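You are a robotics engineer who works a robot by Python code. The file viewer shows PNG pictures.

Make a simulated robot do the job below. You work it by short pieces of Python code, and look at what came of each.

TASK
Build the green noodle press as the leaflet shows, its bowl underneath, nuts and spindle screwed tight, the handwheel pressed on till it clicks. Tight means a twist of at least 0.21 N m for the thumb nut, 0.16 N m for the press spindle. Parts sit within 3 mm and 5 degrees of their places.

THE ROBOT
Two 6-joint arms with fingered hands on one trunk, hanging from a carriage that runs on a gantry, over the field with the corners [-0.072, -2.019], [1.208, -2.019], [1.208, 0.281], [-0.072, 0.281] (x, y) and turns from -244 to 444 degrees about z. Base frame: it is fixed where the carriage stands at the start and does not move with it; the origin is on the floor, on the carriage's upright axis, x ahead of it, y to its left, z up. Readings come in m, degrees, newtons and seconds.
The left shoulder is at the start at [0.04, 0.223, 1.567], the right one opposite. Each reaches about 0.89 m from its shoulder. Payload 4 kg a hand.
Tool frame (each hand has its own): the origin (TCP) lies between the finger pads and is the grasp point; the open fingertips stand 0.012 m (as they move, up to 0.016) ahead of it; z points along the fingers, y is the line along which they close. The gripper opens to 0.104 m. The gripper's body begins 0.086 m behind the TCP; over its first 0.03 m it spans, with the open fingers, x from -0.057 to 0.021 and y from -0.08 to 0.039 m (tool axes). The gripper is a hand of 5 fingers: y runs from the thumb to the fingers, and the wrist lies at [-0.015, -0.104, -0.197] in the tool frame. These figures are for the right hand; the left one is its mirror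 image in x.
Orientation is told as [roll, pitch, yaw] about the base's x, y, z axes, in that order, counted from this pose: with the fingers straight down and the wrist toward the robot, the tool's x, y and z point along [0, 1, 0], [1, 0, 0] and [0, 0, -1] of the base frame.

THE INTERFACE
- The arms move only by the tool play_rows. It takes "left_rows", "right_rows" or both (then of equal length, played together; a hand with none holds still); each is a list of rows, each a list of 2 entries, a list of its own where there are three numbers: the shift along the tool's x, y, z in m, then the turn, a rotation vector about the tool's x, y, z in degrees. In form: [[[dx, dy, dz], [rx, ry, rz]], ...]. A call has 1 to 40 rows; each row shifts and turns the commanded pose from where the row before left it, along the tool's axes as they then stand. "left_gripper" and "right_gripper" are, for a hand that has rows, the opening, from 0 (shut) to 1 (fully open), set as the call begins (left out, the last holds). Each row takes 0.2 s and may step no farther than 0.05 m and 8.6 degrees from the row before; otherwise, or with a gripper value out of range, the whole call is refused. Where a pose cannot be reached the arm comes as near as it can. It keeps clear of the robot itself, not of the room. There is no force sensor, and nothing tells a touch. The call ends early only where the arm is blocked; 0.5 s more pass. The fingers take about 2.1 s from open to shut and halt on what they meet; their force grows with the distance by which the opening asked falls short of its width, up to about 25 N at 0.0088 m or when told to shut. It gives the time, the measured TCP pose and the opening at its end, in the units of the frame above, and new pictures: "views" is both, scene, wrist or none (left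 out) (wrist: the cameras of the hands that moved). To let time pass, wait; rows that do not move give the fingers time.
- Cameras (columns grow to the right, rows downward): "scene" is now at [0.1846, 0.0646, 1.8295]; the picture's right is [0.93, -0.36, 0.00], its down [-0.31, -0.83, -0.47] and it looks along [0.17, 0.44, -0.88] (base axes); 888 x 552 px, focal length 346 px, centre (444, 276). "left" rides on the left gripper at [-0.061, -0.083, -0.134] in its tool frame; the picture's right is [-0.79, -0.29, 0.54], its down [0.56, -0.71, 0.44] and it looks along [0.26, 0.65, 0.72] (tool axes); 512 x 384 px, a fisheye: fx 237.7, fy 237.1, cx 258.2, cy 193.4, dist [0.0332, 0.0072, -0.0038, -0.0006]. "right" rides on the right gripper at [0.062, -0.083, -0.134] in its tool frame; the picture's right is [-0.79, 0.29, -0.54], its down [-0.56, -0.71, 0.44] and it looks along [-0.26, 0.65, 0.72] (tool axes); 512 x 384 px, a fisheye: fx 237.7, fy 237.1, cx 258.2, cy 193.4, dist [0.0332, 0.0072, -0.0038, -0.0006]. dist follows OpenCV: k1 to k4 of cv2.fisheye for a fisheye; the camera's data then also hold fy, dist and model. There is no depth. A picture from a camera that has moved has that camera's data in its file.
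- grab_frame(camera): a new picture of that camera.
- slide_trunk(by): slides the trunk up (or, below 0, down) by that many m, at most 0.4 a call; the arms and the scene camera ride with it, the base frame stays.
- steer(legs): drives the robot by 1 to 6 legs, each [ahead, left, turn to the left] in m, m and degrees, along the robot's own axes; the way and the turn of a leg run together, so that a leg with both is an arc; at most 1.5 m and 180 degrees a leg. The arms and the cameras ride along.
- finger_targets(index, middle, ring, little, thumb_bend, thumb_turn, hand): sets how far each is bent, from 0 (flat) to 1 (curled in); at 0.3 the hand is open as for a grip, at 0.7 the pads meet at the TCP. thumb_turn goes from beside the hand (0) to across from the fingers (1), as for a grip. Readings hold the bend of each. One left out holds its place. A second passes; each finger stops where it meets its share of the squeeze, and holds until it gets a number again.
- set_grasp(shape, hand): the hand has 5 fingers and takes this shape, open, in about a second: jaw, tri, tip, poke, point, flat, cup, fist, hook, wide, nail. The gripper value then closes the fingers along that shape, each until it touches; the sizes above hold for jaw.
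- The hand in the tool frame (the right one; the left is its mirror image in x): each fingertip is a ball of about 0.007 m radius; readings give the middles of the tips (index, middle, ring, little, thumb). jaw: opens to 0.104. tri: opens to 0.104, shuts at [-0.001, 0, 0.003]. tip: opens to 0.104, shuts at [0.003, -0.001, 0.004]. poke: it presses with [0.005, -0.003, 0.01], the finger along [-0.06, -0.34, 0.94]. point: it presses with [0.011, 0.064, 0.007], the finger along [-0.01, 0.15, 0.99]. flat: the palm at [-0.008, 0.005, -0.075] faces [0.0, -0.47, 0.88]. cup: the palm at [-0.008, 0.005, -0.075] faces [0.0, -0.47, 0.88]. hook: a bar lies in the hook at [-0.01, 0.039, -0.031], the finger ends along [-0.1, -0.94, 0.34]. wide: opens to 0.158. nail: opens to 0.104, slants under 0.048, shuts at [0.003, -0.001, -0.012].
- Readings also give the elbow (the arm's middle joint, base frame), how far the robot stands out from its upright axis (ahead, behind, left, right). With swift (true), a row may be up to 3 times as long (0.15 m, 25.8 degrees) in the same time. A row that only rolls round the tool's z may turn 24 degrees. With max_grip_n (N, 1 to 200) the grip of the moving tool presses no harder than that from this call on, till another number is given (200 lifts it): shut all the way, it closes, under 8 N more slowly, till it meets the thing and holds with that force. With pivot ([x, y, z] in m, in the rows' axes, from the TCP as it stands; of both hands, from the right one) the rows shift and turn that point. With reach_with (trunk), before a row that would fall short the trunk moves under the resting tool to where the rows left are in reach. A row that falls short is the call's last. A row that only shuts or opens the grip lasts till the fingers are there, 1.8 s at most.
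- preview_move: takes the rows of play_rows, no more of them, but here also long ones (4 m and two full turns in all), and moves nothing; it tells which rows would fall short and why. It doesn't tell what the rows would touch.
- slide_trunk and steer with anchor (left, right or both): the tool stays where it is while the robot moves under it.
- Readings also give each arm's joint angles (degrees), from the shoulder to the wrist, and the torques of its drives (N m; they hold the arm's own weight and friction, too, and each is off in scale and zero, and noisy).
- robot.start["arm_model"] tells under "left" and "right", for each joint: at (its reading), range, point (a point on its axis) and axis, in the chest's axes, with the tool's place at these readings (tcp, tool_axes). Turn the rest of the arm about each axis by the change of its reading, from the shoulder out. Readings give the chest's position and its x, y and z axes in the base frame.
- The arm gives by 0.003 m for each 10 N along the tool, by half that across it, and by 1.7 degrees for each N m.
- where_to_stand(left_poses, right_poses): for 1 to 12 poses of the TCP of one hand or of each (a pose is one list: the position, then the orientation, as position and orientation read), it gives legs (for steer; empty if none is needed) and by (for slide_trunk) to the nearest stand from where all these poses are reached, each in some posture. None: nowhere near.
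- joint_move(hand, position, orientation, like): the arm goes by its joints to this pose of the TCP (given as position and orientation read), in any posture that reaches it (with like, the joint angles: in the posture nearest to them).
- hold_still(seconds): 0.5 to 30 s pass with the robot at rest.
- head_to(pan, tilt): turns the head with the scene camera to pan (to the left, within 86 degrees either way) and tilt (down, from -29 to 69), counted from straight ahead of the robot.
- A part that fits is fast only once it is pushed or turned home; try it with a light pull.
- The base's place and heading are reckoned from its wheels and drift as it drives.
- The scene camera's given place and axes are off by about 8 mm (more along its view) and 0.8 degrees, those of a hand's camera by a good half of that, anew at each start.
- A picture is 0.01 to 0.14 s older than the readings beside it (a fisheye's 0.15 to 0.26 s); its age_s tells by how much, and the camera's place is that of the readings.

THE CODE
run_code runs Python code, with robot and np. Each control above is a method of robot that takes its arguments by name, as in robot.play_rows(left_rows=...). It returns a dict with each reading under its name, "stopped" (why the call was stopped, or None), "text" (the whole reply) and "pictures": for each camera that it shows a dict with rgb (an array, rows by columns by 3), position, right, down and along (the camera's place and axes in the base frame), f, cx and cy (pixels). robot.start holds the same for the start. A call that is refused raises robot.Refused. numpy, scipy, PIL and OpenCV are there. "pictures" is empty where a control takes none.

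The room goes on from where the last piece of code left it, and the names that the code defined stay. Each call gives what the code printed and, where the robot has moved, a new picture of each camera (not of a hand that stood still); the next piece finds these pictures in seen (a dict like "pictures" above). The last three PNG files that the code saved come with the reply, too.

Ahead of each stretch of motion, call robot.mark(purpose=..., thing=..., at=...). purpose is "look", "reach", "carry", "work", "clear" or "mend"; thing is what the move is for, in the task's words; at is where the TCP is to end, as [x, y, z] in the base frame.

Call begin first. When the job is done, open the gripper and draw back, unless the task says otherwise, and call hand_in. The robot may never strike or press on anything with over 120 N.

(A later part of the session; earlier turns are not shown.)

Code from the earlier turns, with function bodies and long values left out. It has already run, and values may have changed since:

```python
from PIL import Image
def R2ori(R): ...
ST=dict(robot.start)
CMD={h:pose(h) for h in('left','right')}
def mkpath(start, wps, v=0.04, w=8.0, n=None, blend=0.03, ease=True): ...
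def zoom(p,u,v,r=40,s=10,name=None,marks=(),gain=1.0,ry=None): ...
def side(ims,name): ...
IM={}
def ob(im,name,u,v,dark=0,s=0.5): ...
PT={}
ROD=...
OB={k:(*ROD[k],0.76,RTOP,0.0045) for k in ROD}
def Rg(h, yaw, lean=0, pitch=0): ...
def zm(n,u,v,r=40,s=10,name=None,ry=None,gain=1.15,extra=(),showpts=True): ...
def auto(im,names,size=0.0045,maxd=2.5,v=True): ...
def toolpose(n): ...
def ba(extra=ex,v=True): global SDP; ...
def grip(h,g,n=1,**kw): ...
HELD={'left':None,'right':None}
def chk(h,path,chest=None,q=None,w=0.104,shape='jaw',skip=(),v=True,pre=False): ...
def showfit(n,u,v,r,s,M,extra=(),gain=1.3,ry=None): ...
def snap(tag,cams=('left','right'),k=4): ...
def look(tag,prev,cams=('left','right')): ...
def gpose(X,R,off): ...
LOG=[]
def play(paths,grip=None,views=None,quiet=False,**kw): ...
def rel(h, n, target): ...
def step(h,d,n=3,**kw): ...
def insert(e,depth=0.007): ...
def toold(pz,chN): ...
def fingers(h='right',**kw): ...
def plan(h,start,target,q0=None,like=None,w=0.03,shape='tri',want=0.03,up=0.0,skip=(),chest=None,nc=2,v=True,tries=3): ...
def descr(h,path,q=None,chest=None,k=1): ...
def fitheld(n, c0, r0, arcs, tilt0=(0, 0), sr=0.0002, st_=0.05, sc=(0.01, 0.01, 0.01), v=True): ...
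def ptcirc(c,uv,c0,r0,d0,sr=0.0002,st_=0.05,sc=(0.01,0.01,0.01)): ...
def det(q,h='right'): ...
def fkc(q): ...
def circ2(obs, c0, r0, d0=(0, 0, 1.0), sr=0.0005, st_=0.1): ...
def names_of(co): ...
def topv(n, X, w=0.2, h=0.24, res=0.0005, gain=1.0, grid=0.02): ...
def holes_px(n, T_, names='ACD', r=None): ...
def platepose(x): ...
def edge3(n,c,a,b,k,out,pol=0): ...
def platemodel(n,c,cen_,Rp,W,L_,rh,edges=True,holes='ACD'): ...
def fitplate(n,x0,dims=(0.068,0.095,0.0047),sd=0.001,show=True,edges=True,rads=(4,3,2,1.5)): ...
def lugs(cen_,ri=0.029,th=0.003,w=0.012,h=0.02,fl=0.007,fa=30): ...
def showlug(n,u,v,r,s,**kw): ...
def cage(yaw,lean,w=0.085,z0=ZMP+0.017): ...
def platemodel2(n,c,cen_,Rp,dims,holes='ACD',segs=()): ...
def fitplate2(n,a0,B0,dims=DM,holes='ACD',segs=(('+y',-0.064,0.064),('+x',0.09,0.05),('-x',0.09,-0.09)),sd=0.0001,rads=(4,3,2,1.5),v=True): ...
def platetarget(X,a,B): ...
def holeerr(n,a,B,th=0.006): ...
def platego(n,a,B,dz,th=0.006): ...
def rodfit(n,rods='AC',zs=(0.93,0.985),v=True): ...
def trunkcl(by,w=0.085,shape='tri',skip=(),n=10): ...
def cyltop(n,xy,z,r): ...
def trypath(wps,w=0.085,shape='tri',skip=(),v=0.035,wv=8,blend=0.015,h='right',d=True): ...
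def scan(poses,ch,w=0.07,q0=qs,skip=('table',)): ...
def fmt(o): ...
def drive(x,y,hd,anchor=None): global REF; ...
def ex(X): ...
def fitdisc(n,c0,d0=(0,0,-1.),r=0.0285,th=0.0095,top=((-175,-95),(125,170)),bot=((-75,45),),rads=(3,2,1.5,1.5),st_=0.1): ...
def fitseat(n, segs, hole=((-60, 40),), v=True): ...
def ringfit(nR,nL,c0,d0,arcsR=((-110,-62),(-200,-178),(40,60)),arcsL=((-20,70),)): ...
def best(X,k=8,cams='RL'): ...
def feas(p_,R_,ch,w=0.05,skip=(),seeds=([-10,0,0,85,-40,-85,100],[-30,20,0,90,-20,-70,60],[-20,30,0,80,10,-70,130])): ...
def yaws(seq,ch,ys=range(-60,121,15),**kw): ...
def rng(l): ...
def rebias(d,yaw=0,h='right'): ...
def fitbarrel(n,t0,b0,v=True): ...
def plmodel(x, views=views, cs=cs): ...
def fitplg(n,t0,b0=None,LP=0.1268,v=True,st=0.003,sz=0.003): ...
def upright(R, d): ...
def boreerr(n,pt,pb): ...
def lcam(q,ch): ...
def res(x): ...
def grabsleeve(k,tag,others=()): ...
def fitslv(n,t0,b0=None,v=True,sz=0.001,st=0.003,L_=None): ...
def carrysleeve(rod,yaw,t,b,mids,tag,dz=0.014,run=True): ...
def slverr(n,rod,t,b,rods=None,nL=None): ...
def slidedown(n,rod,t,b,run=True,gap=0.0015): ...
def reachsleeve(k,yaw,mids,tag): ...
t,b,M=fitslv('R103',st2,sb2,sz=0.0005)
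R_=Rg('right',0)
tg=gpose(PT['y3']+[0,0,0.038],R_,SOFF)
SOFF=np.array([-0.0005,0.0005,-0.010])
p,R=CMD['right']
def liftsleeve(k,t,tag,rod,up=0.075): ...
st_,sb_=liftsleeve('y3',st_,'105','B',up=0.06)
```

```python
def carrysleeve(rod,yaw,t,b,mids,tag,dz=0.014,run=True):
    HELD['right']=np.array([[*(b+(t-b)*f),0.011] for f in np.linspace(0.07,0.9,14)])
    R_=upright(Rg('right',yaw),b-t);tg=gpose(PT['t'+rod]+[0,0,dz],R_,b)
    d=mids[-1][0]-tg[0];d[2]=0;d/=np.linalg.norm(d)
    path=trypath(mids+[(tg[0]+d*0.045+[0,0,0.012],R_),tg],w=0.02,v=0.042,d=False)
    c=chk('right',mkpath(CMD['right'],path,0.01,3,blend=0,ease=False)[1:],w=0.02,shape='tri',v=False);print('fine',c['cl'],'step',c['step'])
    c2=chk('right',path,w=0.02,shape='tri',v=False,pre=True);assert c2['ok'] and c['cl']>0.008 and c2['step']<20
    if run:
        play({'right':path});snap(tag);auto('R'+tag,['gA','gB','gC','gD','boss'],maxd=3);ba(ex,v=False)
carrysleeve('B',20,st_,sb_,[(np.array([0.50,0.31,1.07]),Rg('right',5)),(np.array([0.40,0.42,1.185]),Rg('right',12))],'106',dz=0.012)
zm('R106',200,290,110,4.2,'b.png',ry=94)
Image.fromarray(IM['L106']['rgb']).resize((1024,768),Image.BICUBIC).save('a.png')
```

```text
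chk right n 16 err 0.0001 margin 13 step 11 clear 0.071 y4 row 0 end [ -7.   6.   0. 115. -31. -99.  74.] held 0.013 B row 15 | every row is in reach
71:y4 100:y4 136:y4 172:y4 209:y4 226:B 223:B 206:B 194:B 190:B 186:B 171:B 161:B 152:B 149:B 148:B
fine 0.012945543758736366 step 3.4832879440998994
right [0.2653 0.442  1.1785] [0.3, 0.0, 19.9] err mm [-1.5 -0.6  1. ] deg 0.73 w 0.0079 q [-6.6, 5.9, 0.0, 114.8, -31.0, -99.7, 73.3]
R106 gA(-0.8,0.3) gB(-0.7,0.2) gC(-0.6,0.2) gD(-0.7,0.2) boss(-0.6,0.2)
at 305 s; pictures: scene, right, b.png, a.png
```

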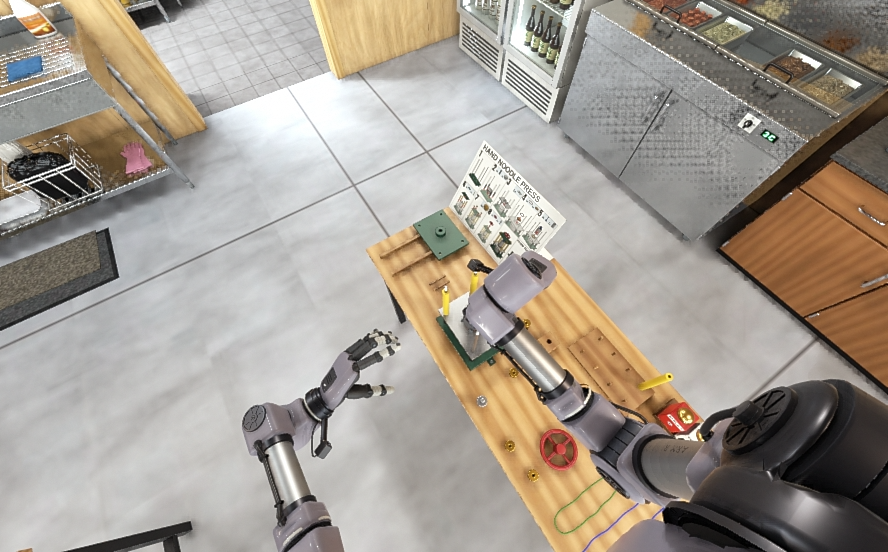

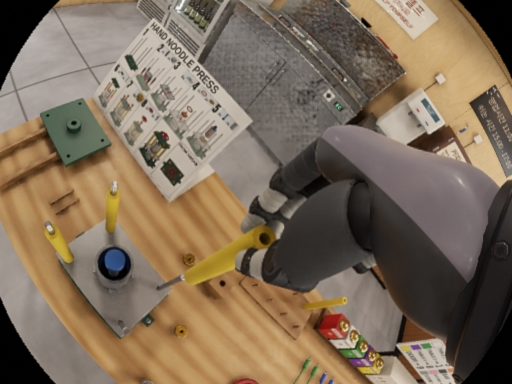

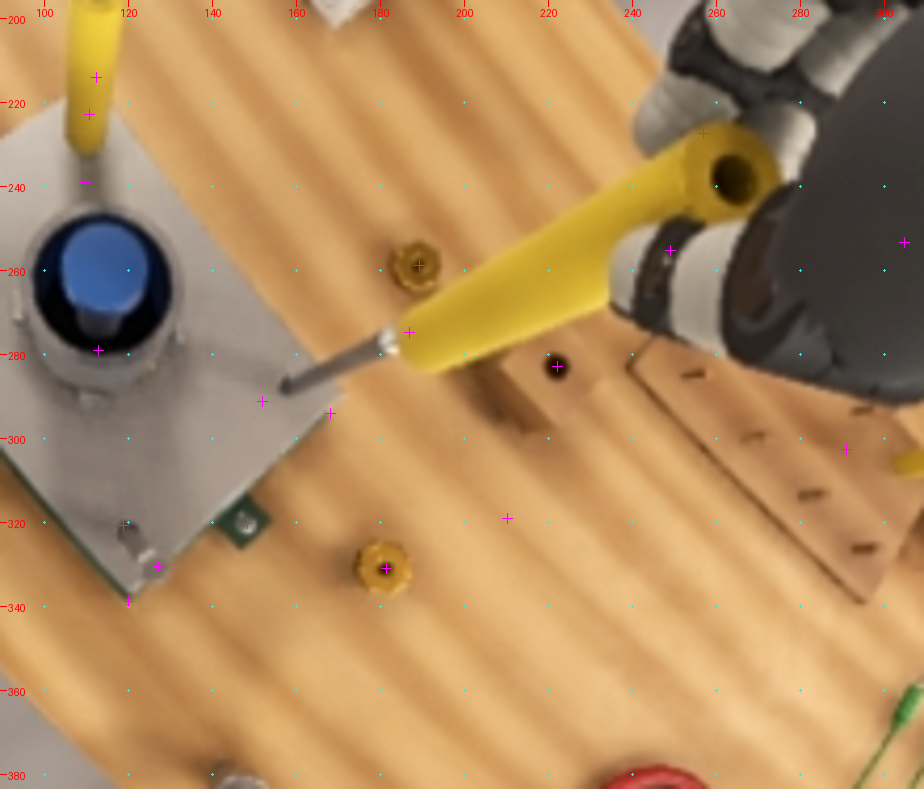

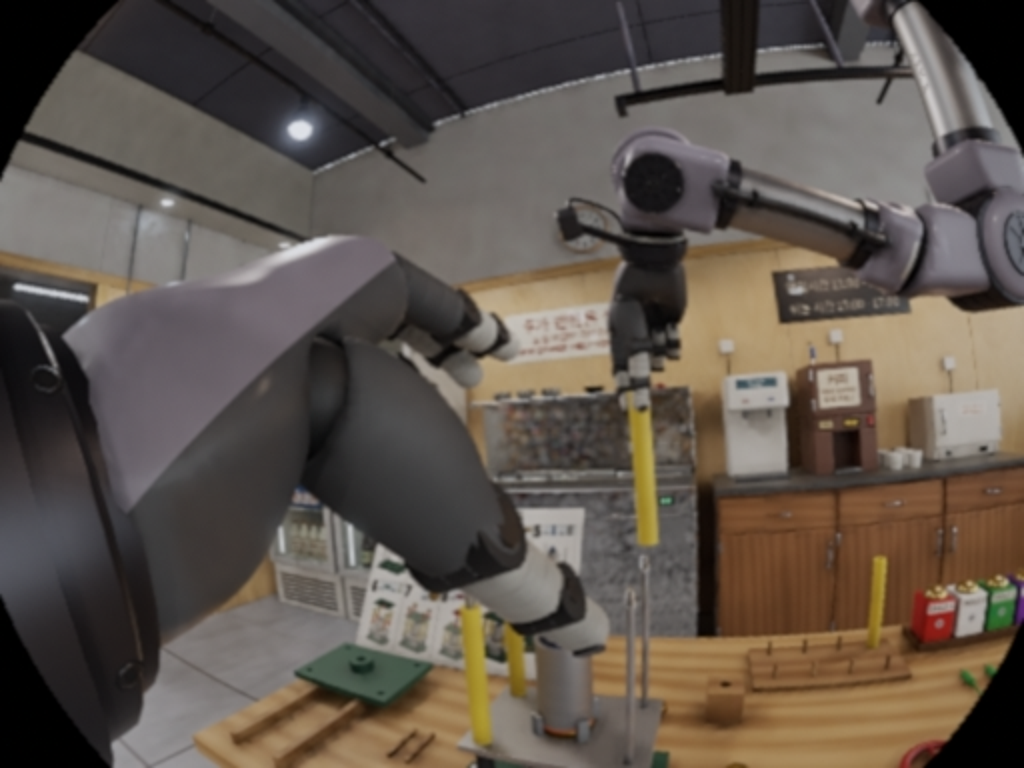

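```python
auto('R106',['n1','n2','blk','y4'],maxd=2.5);ba(ex,v=False)
st_,sb_,e=slverr('R106','B',st_,sb_,'B')
side([zm('R106',80,208,42,8),zoom(IM['L106'],322,280,24,14)],'b.png')
```

```text
R106 n1(-0.5,0.3) n2(-0.4,0.3) blk(-0.2,0.1) y4(-0.1,0.1)
fit mm [-2.26  0.37 -8.89 -5.48 -0.44 10.23] sd [0.26 0.33 0.47 0.21 0.29 0.1 ] rms 0.63
fit mm [ 1.06 -0.05  3.71] sd [1.83 0.54 0.11] rms 0.45
t,b [-0.0023  0.0004 -0.0089] [-0.0055 -0.0004  0.1461] bottom-tip [-0.59 -4.26 13.34] minus rod off [-1.65 -4.21] tilt [-0.06  0.95]
at 305 s; pictures: a.png, b.png
```

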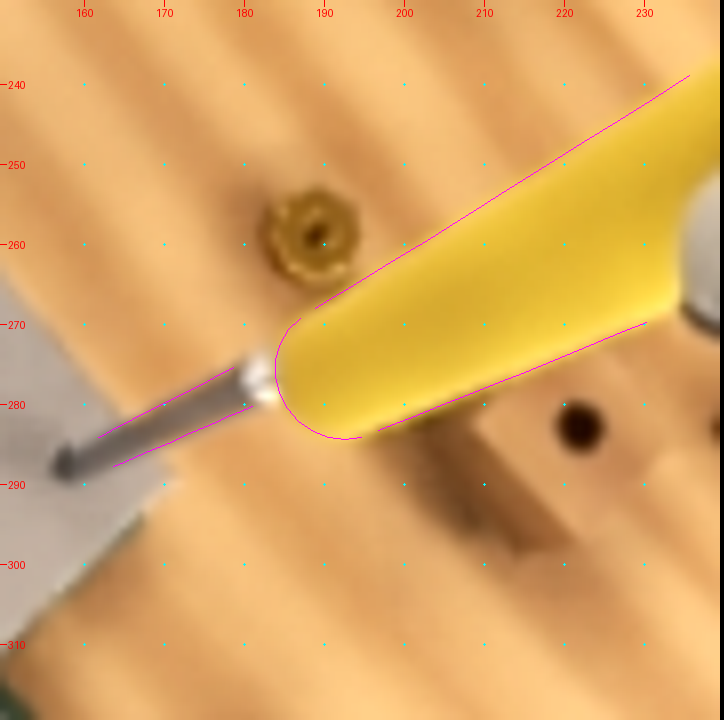

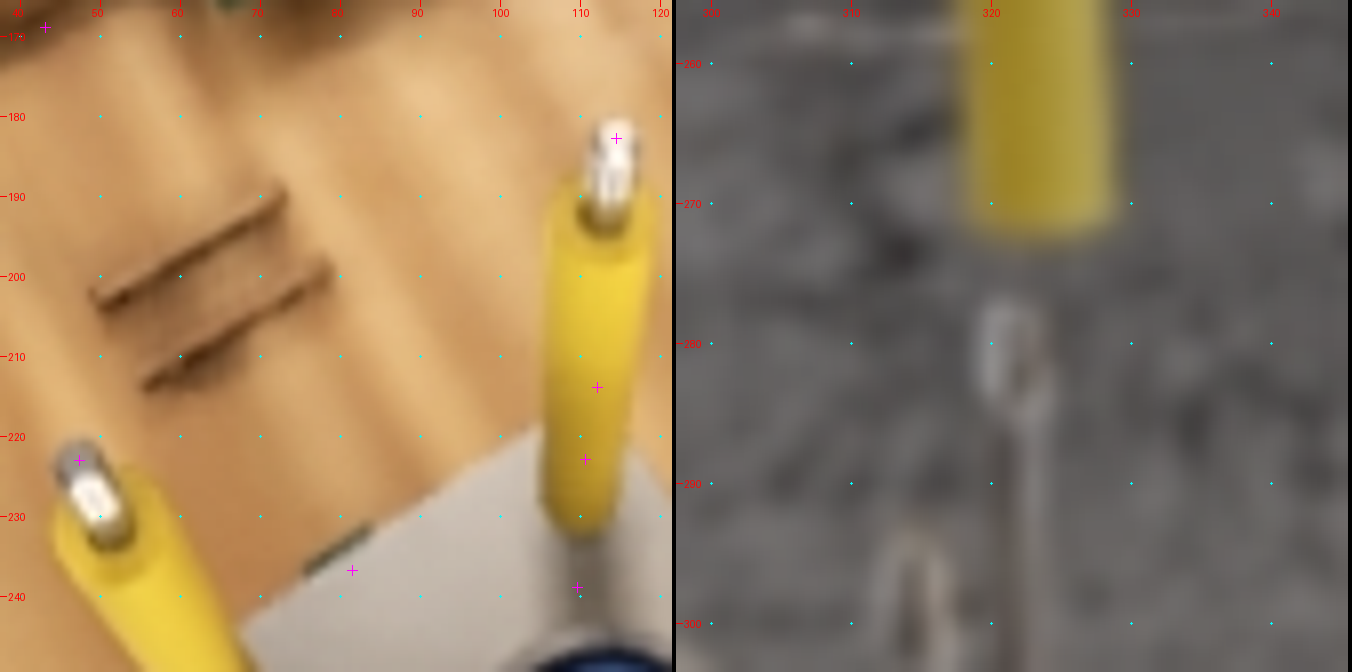

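```python
ob('R106','tD',114.3,183.2,s=0.5);ob('R106','tC',47.3,222.9,s=0.5)
step('right',[0.0008,0.0040,-0.009],n=2)
look('107','106',cams=('right',));snap('107',cams=('left',))
st_,sb_,e=slverr('R107','B',st_,sb_,'B')
zoom(IM['L107'],322,280,24,14,'b.png')
```

```text
right [0.2677 0.445  1.1692] [0.3, 0.1, 19.9] err mm [ 0.1 -1.6  0.7] deg 0.79 w 0.0075 q [-6.9, 6.5, 0.0, 113.2, -30.3, -98.2, 74.5]
fit mm [-2.28  0.47 -8.64 -7.06 -1.17 10.32] sd [0.26 0.33 0.47 0.25 0.34 0.1 ] rms 0.63
fit mm [ 1.04 -0.02  3.73] sd [1.81 0.6  0.11] rms 0.36
t,b [-0.0023  0.0005 -0.0086] [-0.0071 -0.0012  0.1463] bottom-tip [ 0.72 -2.52  4.16] minus rod off [-0.32 -2.5 ] tilt [0.13 1.58]
at 306 s; pictures: scene, right, a.png, b.png
```

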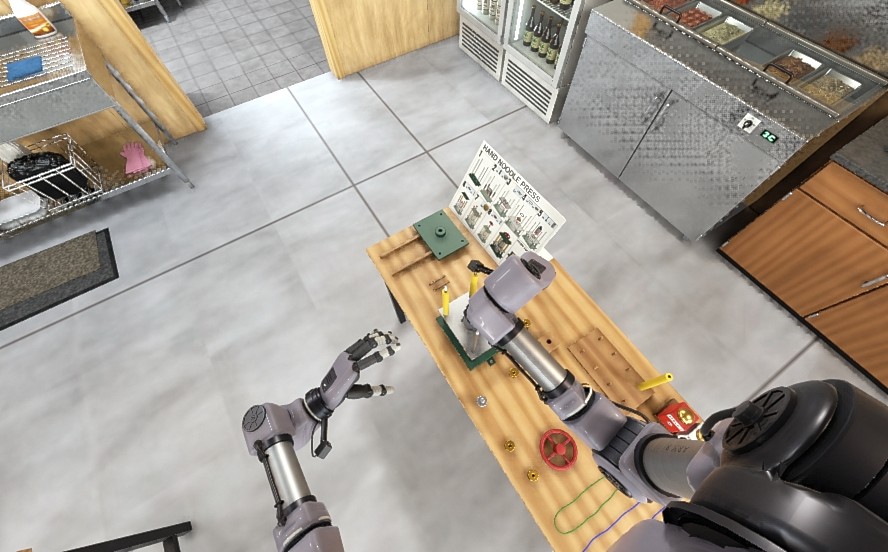

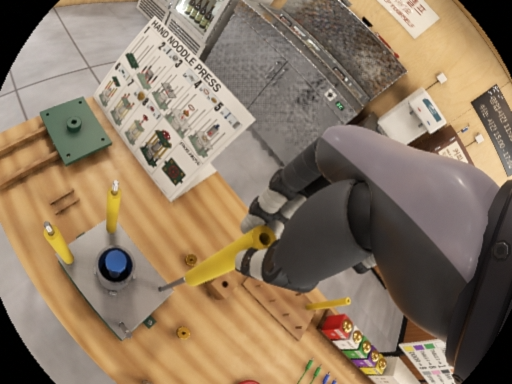

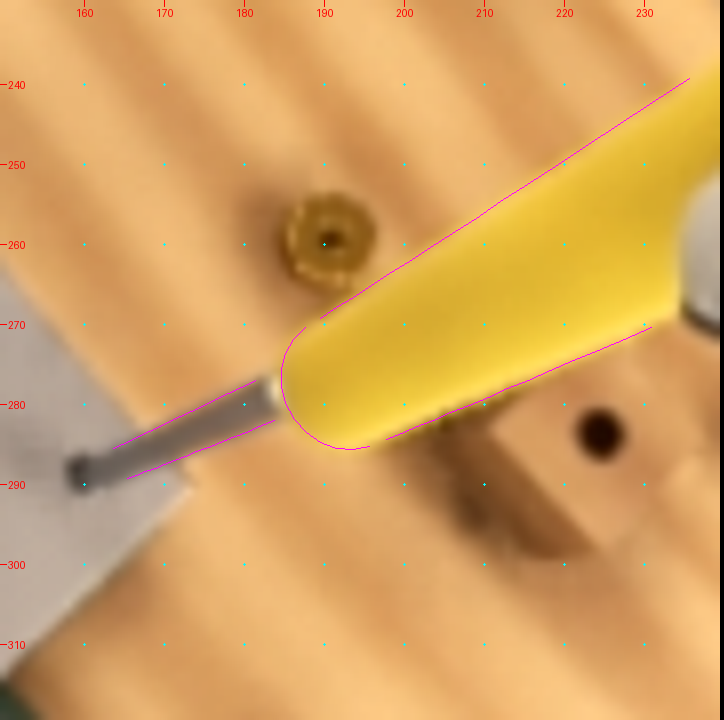

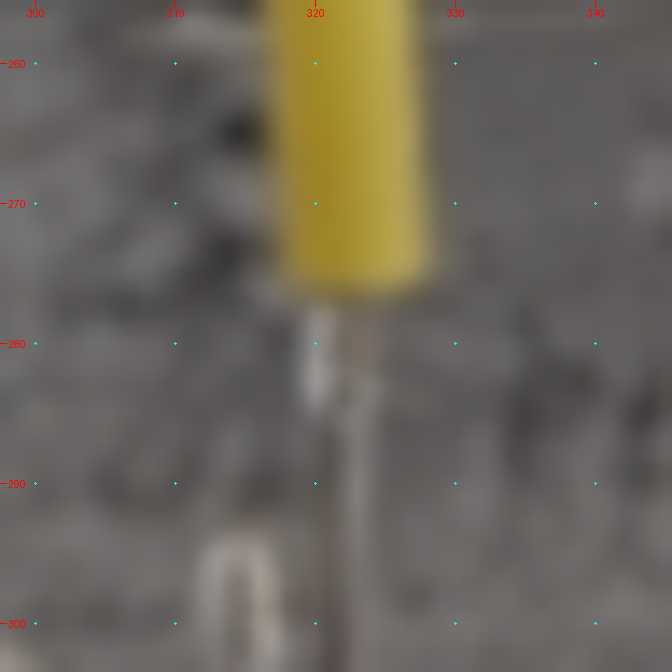

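```python
step('right',[-0.0003,0.0025,0],n=1)
look('108','107',cams=('right',));snap('108',cams=('left',))
st_,sb_,e=slverr('R108','B',st_,sb_,'B');print(ST['right_fingertips'])
zoom(IM['L108'],322,280,24,14,'b.png')
```

```text
right [0.2683 0.4464 1.1692] [0.3, 0.1, 19.9] err mm [ 1.  -2.7  0.7] deg 0.79 w 0.0075 q [-6.5, 6.6, 0.0, 112.8, -30.2, -98.1, 74.5]
fit mm [-2.37  0.63 -8.38 -7.62 -1.1  10.33] sd [0.26 0.33 0.47 0.23 0.32 0.1 ] rms 0.52
fit mm [1.03 0.02 3.73] sd [1.8  0.61 0.11] rms 0.37
t,b [-0.0024  0.0006 -0.0084] [-0.0076 -0.0011  0.1465] bottom-tip [ 1.5  -2.83  3.1 ] minus rod off [ 0.47 -2.84] tilt [0.13 1.79]
[[0.0061, 0.0115, 0.0053], [-0.0099, 0.0133, 0.0038], [-0.0272, -0.0055, -0.0659], [-0.0423, -0.0063, -0.0699], [0.0, -0.0152, 0.0044]]
at 307 s; pictures: scene, a.png, b.png
```

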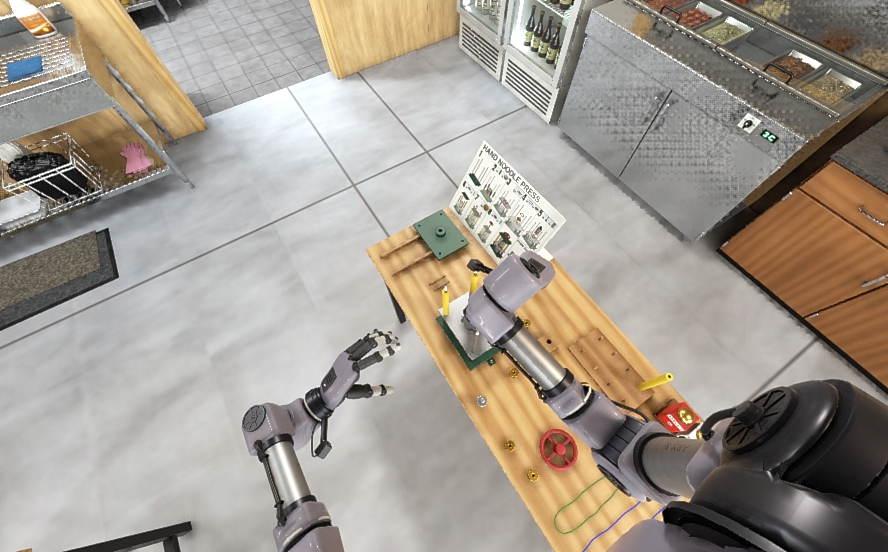

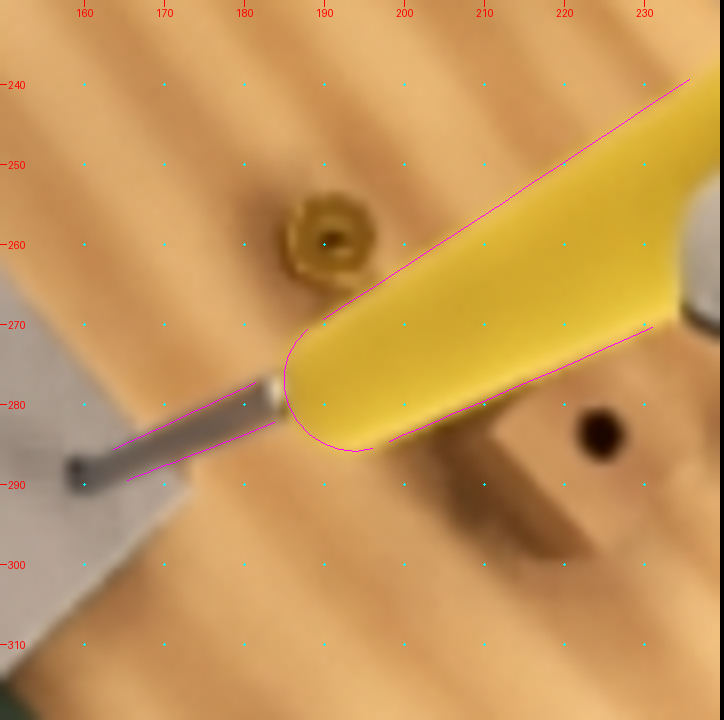

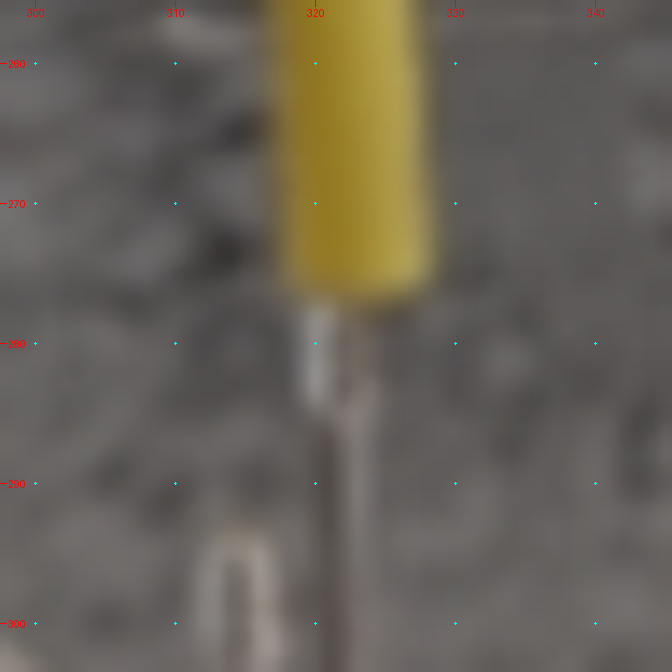

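```python
step('right',[-0.0008,0.0027,0.0005],n=1)
look('109','108',cams=('right',));snap('109',cams=('left',))
st_,sb_,e=slverr('R109','B',st_,sb_,'B');print(ST['right_fingertips'])
zoom(IM['L109'],322,280,24,14,'b.png')
```

```text
right [0.2677 0.4502 1.1694] [0.3, 0.1, 19.9] err mm [ 1.2 -1.6  0.4] deg 0.79 w 0.0075 q [-5.9, 6.4, 0.0, 112.3, -30.3, -98.2, 74.3]
fit mm [-2.51  0.78 -8.16 -6.81 -1.42 10.37] sd [0.26 0.33 0.47 0.22 0.29 0.1 ] rms 0.61
fit mm [ 0.94 -0.15  3.74] sd [1.79 0.68 0.11] rms 0.36
t,b [-0.0025  0.0008 -0.0082] [-0.0068 -0.0014  0.1468] bottom-tip [0.22 1.9  2.83] minus rod off [-0.72  2.05] tilt [0.39 1.5 ]
[[0.0061, 0.0115, 0.0053], [-0.0099, 0.0133, 0.0038], [-0.0272, -0.0055, -0.0659], [-0.0423, -0.0063, -0.0699], [0.0, -0.0152, 0.0044]]
at 307 s; pictures: scene, right, a.png, b.png
```

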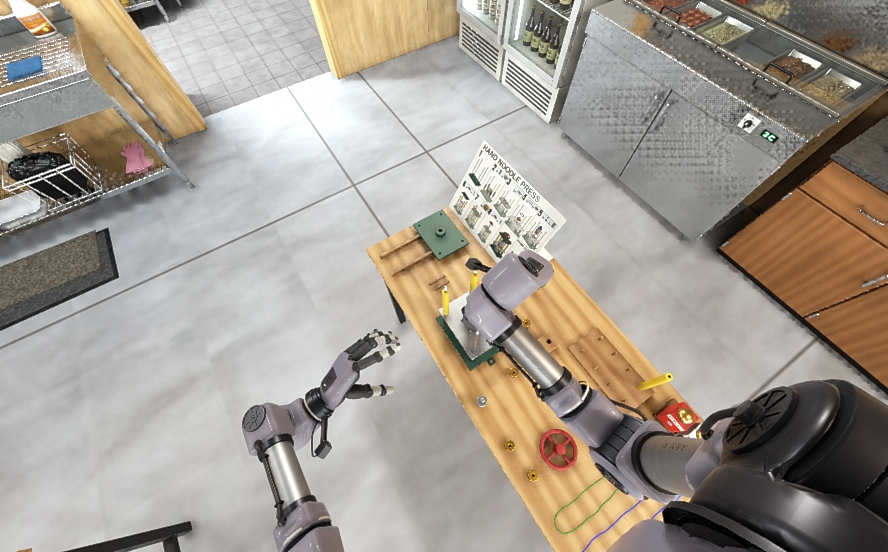

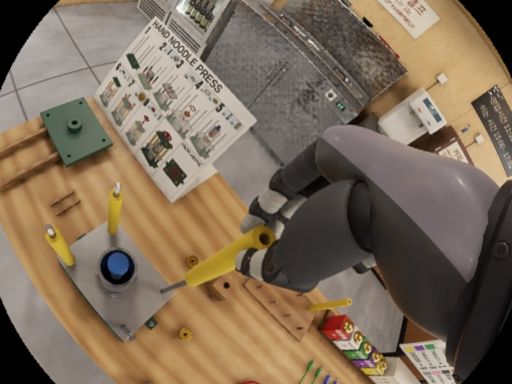

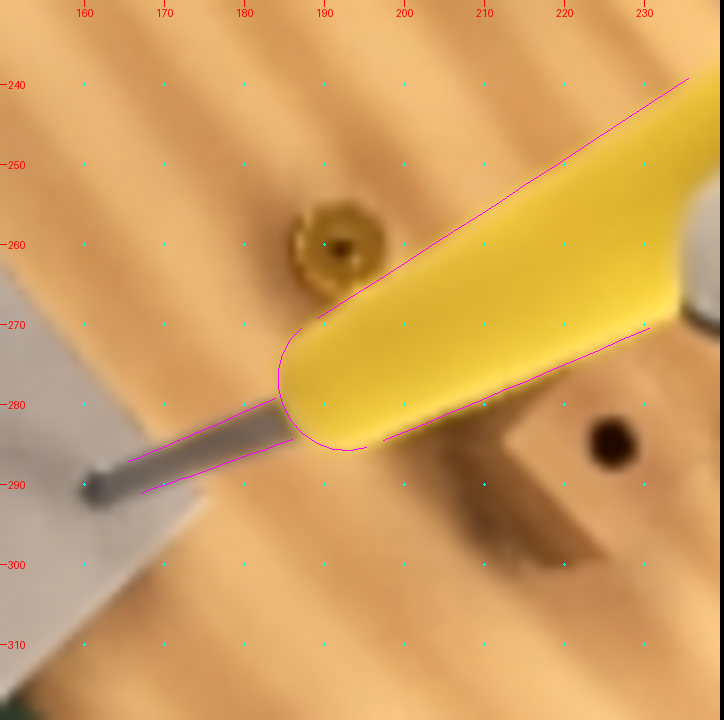

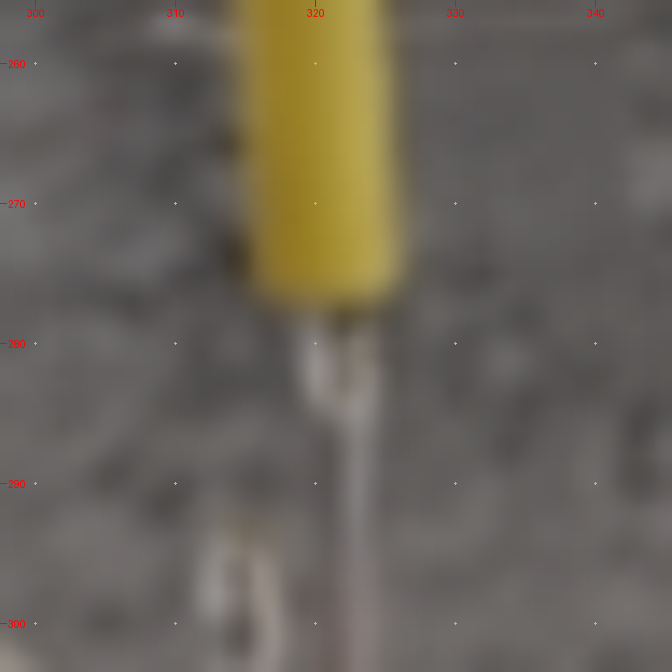

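```python
insert(np.array([-0.0002,0.0022,0.0025]),0.004)
look('110','109',cams=('right',));snap('110',cams=('left',))
st2,sb2,e=slverr('R110','B',st_,sb_,'B');print(ST['right_fingertips'],LOG[-2]['tq'],LOG[-1]['tq'])
zoom(IM['L110'],322,280,24,14,'b.png')
```

```text
right [0.2664 0.448  1.1621] [0.3, 0.1, 19.9] err mm [-0.3 -1.6 -0.4] deg 0.79 w 0.0081 q [-6.6, 6.1, 0.0, 111.6, -30.5, -97.0, 75.0]
fit mm [-2.2   0.82 -7.89 -8.63 -1.38 10.29] sd [0.26 0.33 0.48 0.23 0.32 0.1 ] rms 0.59
fit mm [ 1.08 -0.09  3.7 ] sd [1.8  0.66 0.11] rms 0.39
t,b [-0.0022  0.0008 -0.0079] [-0.0086 -0.0014  0.147 ] bottom-tip [-0.08 -0.43 -2.89] minus rod off [-1.16 -0.34] tilt [0.12 2.24]
[[0.0061, 0.0115, 0.0053], [-0.0099, 0.0133, 0.0038], [-0.0272, -0.0055, -0.0659], [-0.0423, -0.0063, -0.0699], [0.0007, -0.0152, 0.0028]] [ 6.78  3.34 -0.42  7.75 -1.52  0.21  0.33] [ 6.63  3.67 -0.2   7.38 -1.47  0.42  0.35]
at 308 s; pictures: scene, right, a.png, b.png
```

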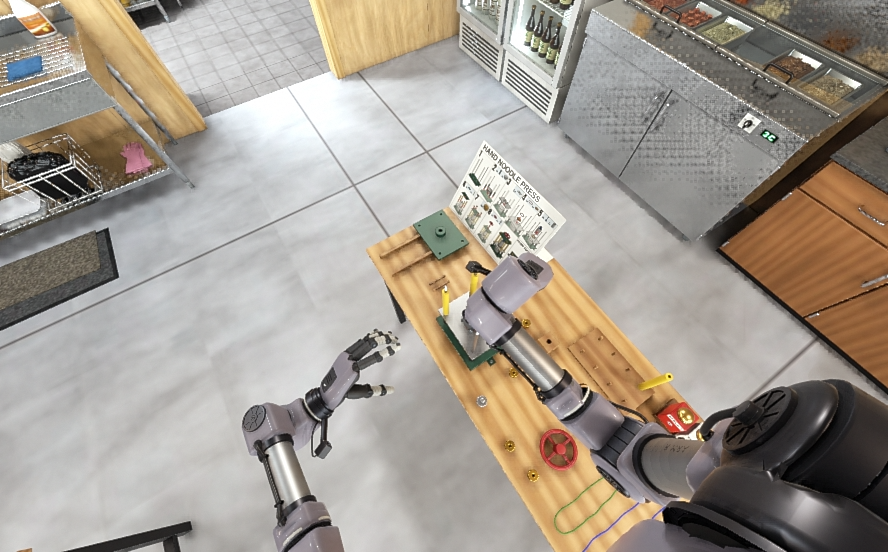

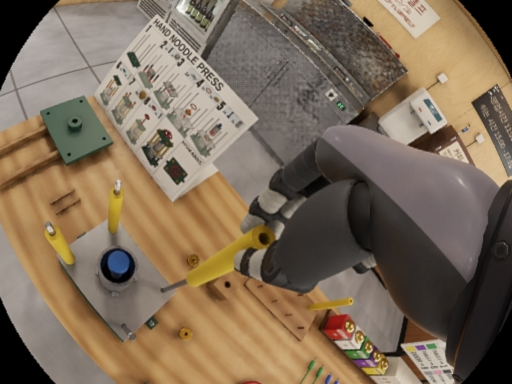

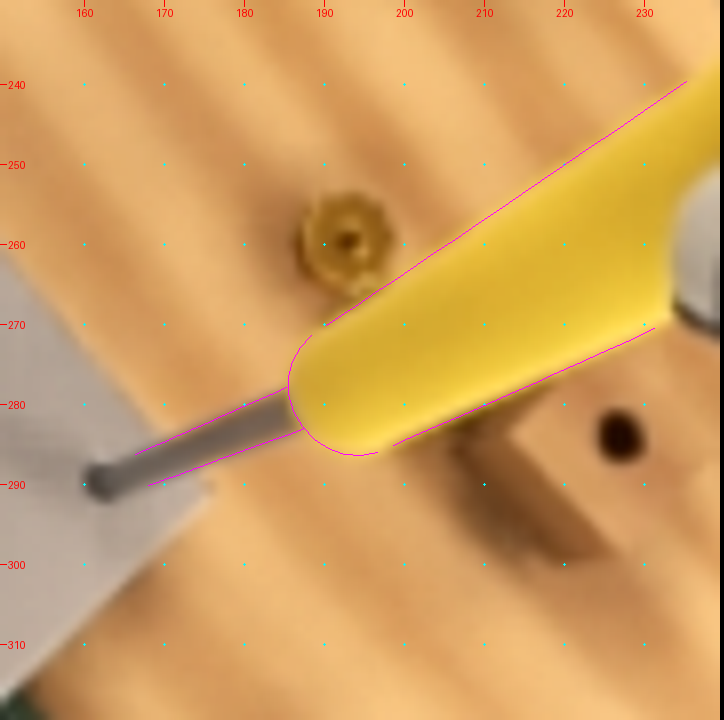

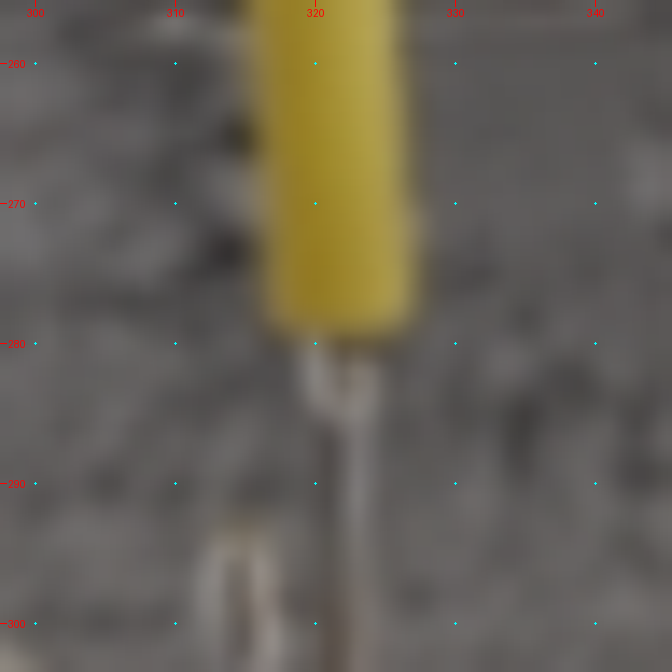

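```python
p,R=toolpose('R110');Ru=upright(R,sb2-st2);b0=p+R@sb2
w1=rel('right','R110',gpose(b0+[0.0004,0,-0.015],Ru,sb2))
path=mkpath(CMD['right'],[w1],0.005,8,n=4,ease=False);print([np.round(a[0],4) for a in path])
play({'right':path})
look('111','110',cams=('right',));snap('111',cams=('left',))
st2,sb2,e=slverr('R111','B',st2,sb2,'B');print(ST['right_fingertips'],LOG[-2]['tq'],LOG[-1]['tq'])
zoom(IM['L111'],322,280,24,14,'b.png')
```

```text
[array([0.2667, 0.4481, 1.1588]), array([0.2668, 0.4467, 1.1551]), array([0.2668, 0.4453, 1.1514]), array([0.2668, 0.4438, 1.1477])]
right [0.2663 0.4429 1.1501] [2.8, -0.9, 19.8] err mm [-0.5 -0.9  2.4] deg 0.45 w 0.0082 q [-9.5, 5.7, 0.0, 111.4, -31.3, -92.3, 78.1]
fit mm [-3.06  1.4  -7.8  -9.79 -1.96 10.49] sd [0.26 0.33 0.47 0.23 0.3  0.09] rms 0.6
fit mm [ 1.08 -0.11  3.71] sd [1.85 0.48 0.11] rms 0.66
t,b [-0.0031  0.0014 -0.0078] [-0.0098 -0.002   0.147 ] bottom-tip [  0.34   0.08 -16.63] minus rod off [-0.73  0.19] tilt [ 0.42 -0.14]
[[0.0056, 0.0115, 0.0042], [-0.0099, 0.0133, 0.0038], [-0.0272, -0.0055, -0.0659], [-0.0423, -0.0063, -0.0699], [-0.0014, -0.0151, 0.0027]] [ 6.63  3.67 -0.2   7.38 -1.47  0.42  0.35] [ 4.02  2.84 -0.42  6.43 -0.86  0.11  0.34]
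at 310 s; pictures: scene, right, a.png, b.png
```

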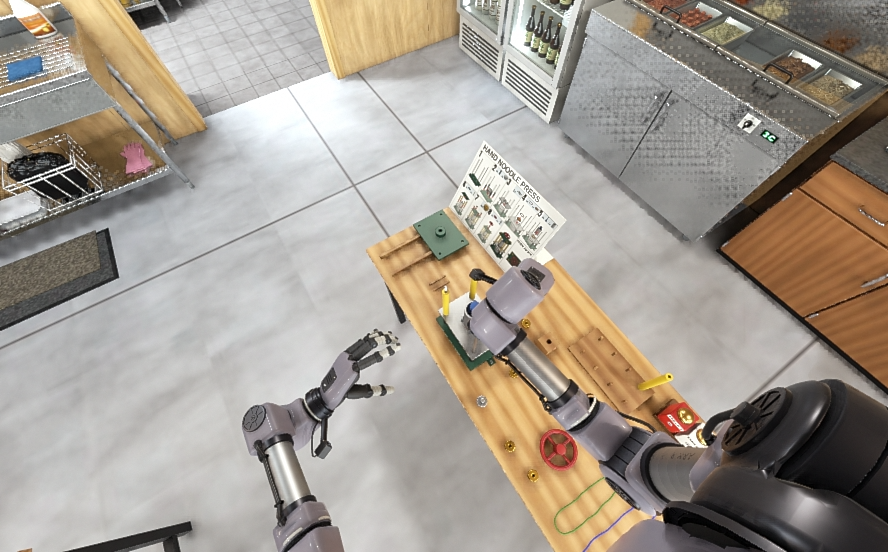

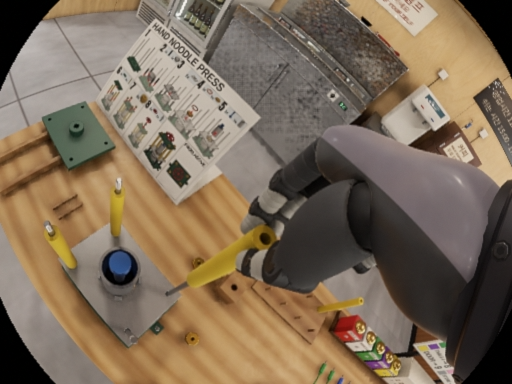

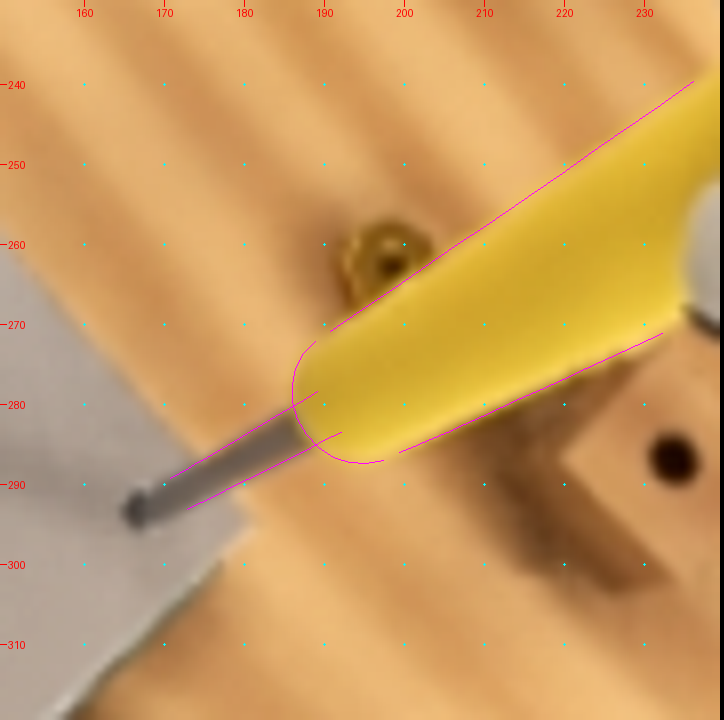

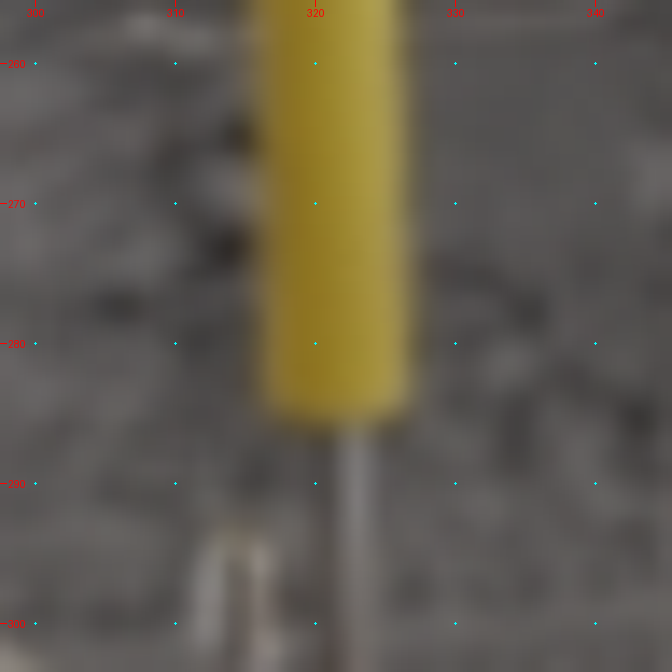

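```python
path=slidedown('R111','B',st2,sb2,gap=0.002)
look('112','111',cams=('right',))
print(LOG[-2]['tq'],LOG[-1]['tq'])
t,b,M=fitslv('R112',st2,sb2,sz=0.0005);p,R=toolpose('R112');print(p+R@t,p+R@b,t,b)
showfit('R112',225,260,60,7,M).save('a.png')
OB['yB']=(*PT['tB'][:2],0.83,0.993,0.0105)
p,R=CMD['right'];R_=Rg('right',-5);tg=gpose(PT['y4']+[0,0,0.038],R_,SOFF)
path=trypath([(p+[0,0,0.08],R),(np.array([0.44,0.30,1.04]),Rg('right',10)),(tg[0]+[-0.01,0.005,0.035],R_),tg],w=0.045,v=0.045,d=False)
```

```text
chk right n 11 err 0.0001 margin 25 step 4 clear 0.046 A row 10 end [ -8.   3.   0.  78. -38. -66.  96.]  | every row is in reach
right [0.2698 0.452  0.9937] [2.8, 0.2, 20.5] err mm [4.5 8.4 9.2] deg 1.90 w 0.0019 q [-7.6, 4.4, 0.0, 80.3, -34.2, -67.1, 93.1]
time: 312.2
left_position: [-0.0547, 0.4461, 1.1497]
left_orientation: [-50.3, -50.8, 44.3]
left_grip_width: 0.1037
left_shape: jaw
left_bend: [0.3, 0.3, 0.3, 0.3, 0.3, 0.98]
left_fingertips: [[-0.0107, 0.0578, 0.0025], [0.0103, 0.0591, 0.0039], [0.0305, 0.0583, 0.0008], [0.0546, 0.0551, -0.0184], [0.0006, -0.0599, 0.0015]]
left_joint angles: [19.7, -8.2, 0.0, 55.4, 90.2, -90.9, -75.0]
left_joint torques: [12.06, -5.34, -0.98, 7.53, 1.59, -0.34, -0.07]
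left_elbow: [-0.2705, 0.1738, 1.3077]
right_position: [0.2698, 0.452, 0.9937]
right_orientation: [2.8, 0.2, 20.5]
right_grip_width: 0.0019
righ
Traceback (most recent call last):
  File "code228", line 2, in <module>
    path=slidedown('R111','B',st2,sb2,gap=0.002)
  File "code206", line 9, in slidedown
    if run: play({'right':path})
            ~~~~^^^^^^^^^^^^^^^^
  File "code53", line 6, in play
    r=_play(paths,grip,views,quiet,**kw)
  File "code25", line 23, in play
    rep(r,paths.keys());print(r['text'][:600]);raise RuntimeError('move fell short')
                                               ^^^^^^^^^^^^^^^^^^^^^^^^^^^^^^^^^^^^^
RuntimeError: move fell short
at 312 s; pictures: scene, right, left
```

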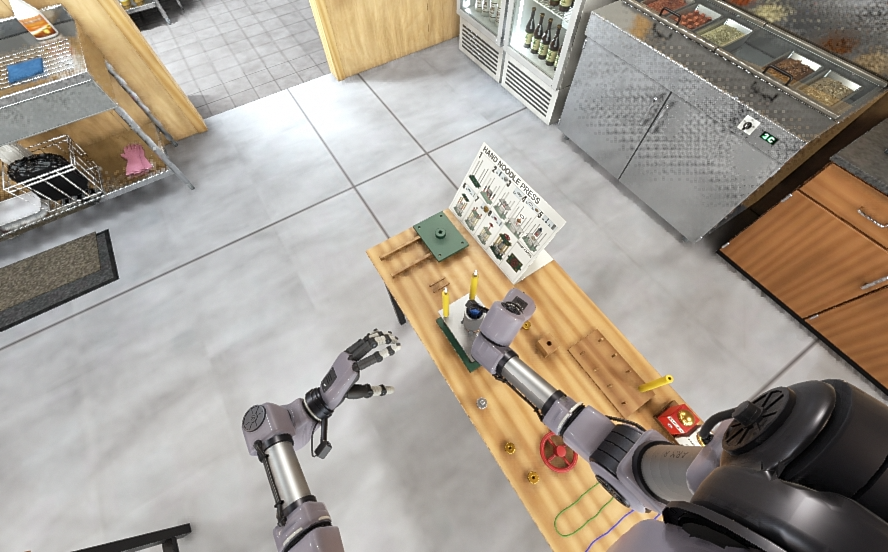

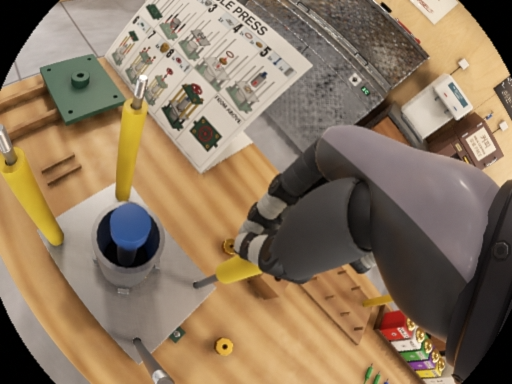

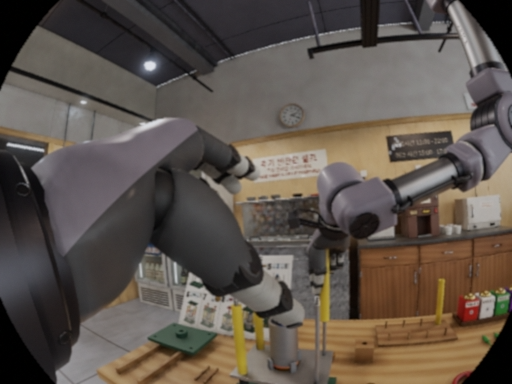

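```python
print({k:ST[k] for k in ST if k.startswith('right')}, ST.get('stopped'))
print(CMD['right'][0],R2ori(CMD['right'][1]))
snap('112');auto('R112',['gA','gB','gC','gD','boss','n2'],maxd=6);ba(ex,v=False)
zm('R112',245,255,65,7,'a.png',gain=1.4)
zoom(IM['L112'],325,280,50,8,'b.png',gain=1.6,ry=60)
print(toolpose('R112')[0])
```

```text
{'right_position': [0.2698, 0.452, 0.9937], 'right_orientation': [2.8, 0.2, 20.5], 'right_grip_width': 0.0019, 'right_shape': 'tri', 'right_bend': [0.7, 0.69, 1.0, 1.0, 0.72, 0.99], 'right_fingertips': [[0.0056, 0.0058, 0.0034], [-0.0094, 0.0096, 0.0036], [-0.0267, -0.0034, -0.0656], [-0.0423, -0.0063, -0.0699], [0.006, -0.0046, 0.0022]], 'right_joint angles': [-7.6, 4.4, 0.0, 80.3, -34.2, -67.1, 93.1], 'right_joint torques': [-6.79, -8.46, -0.29, -0.31, 1.61, -2.14, -0.2], 'right_elbow': [0.173, 0.0887, 1.27], 'right hand out of reach, approached as far as the arm can': "row 3 (row 3: the arm can't take that pose from this posture; short by 0.006 m and 1.0 degrees)", "right joints allow a turn about the tool's z of": [90.0, -240.0]} None
[0.2653 0.4436 0.9845] [ 2.6912 -1.6229 19.9738]
R112 gA(1.1,0.1) gB(0.9,0.1) gC(1.0,0.3) gD(0.9,0.1) boss(1.0,0.1) n2(0.6,-0.7)
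[0.2691 0.4524 0.9941]
at 312 s; pictures: a.png, b.png
```

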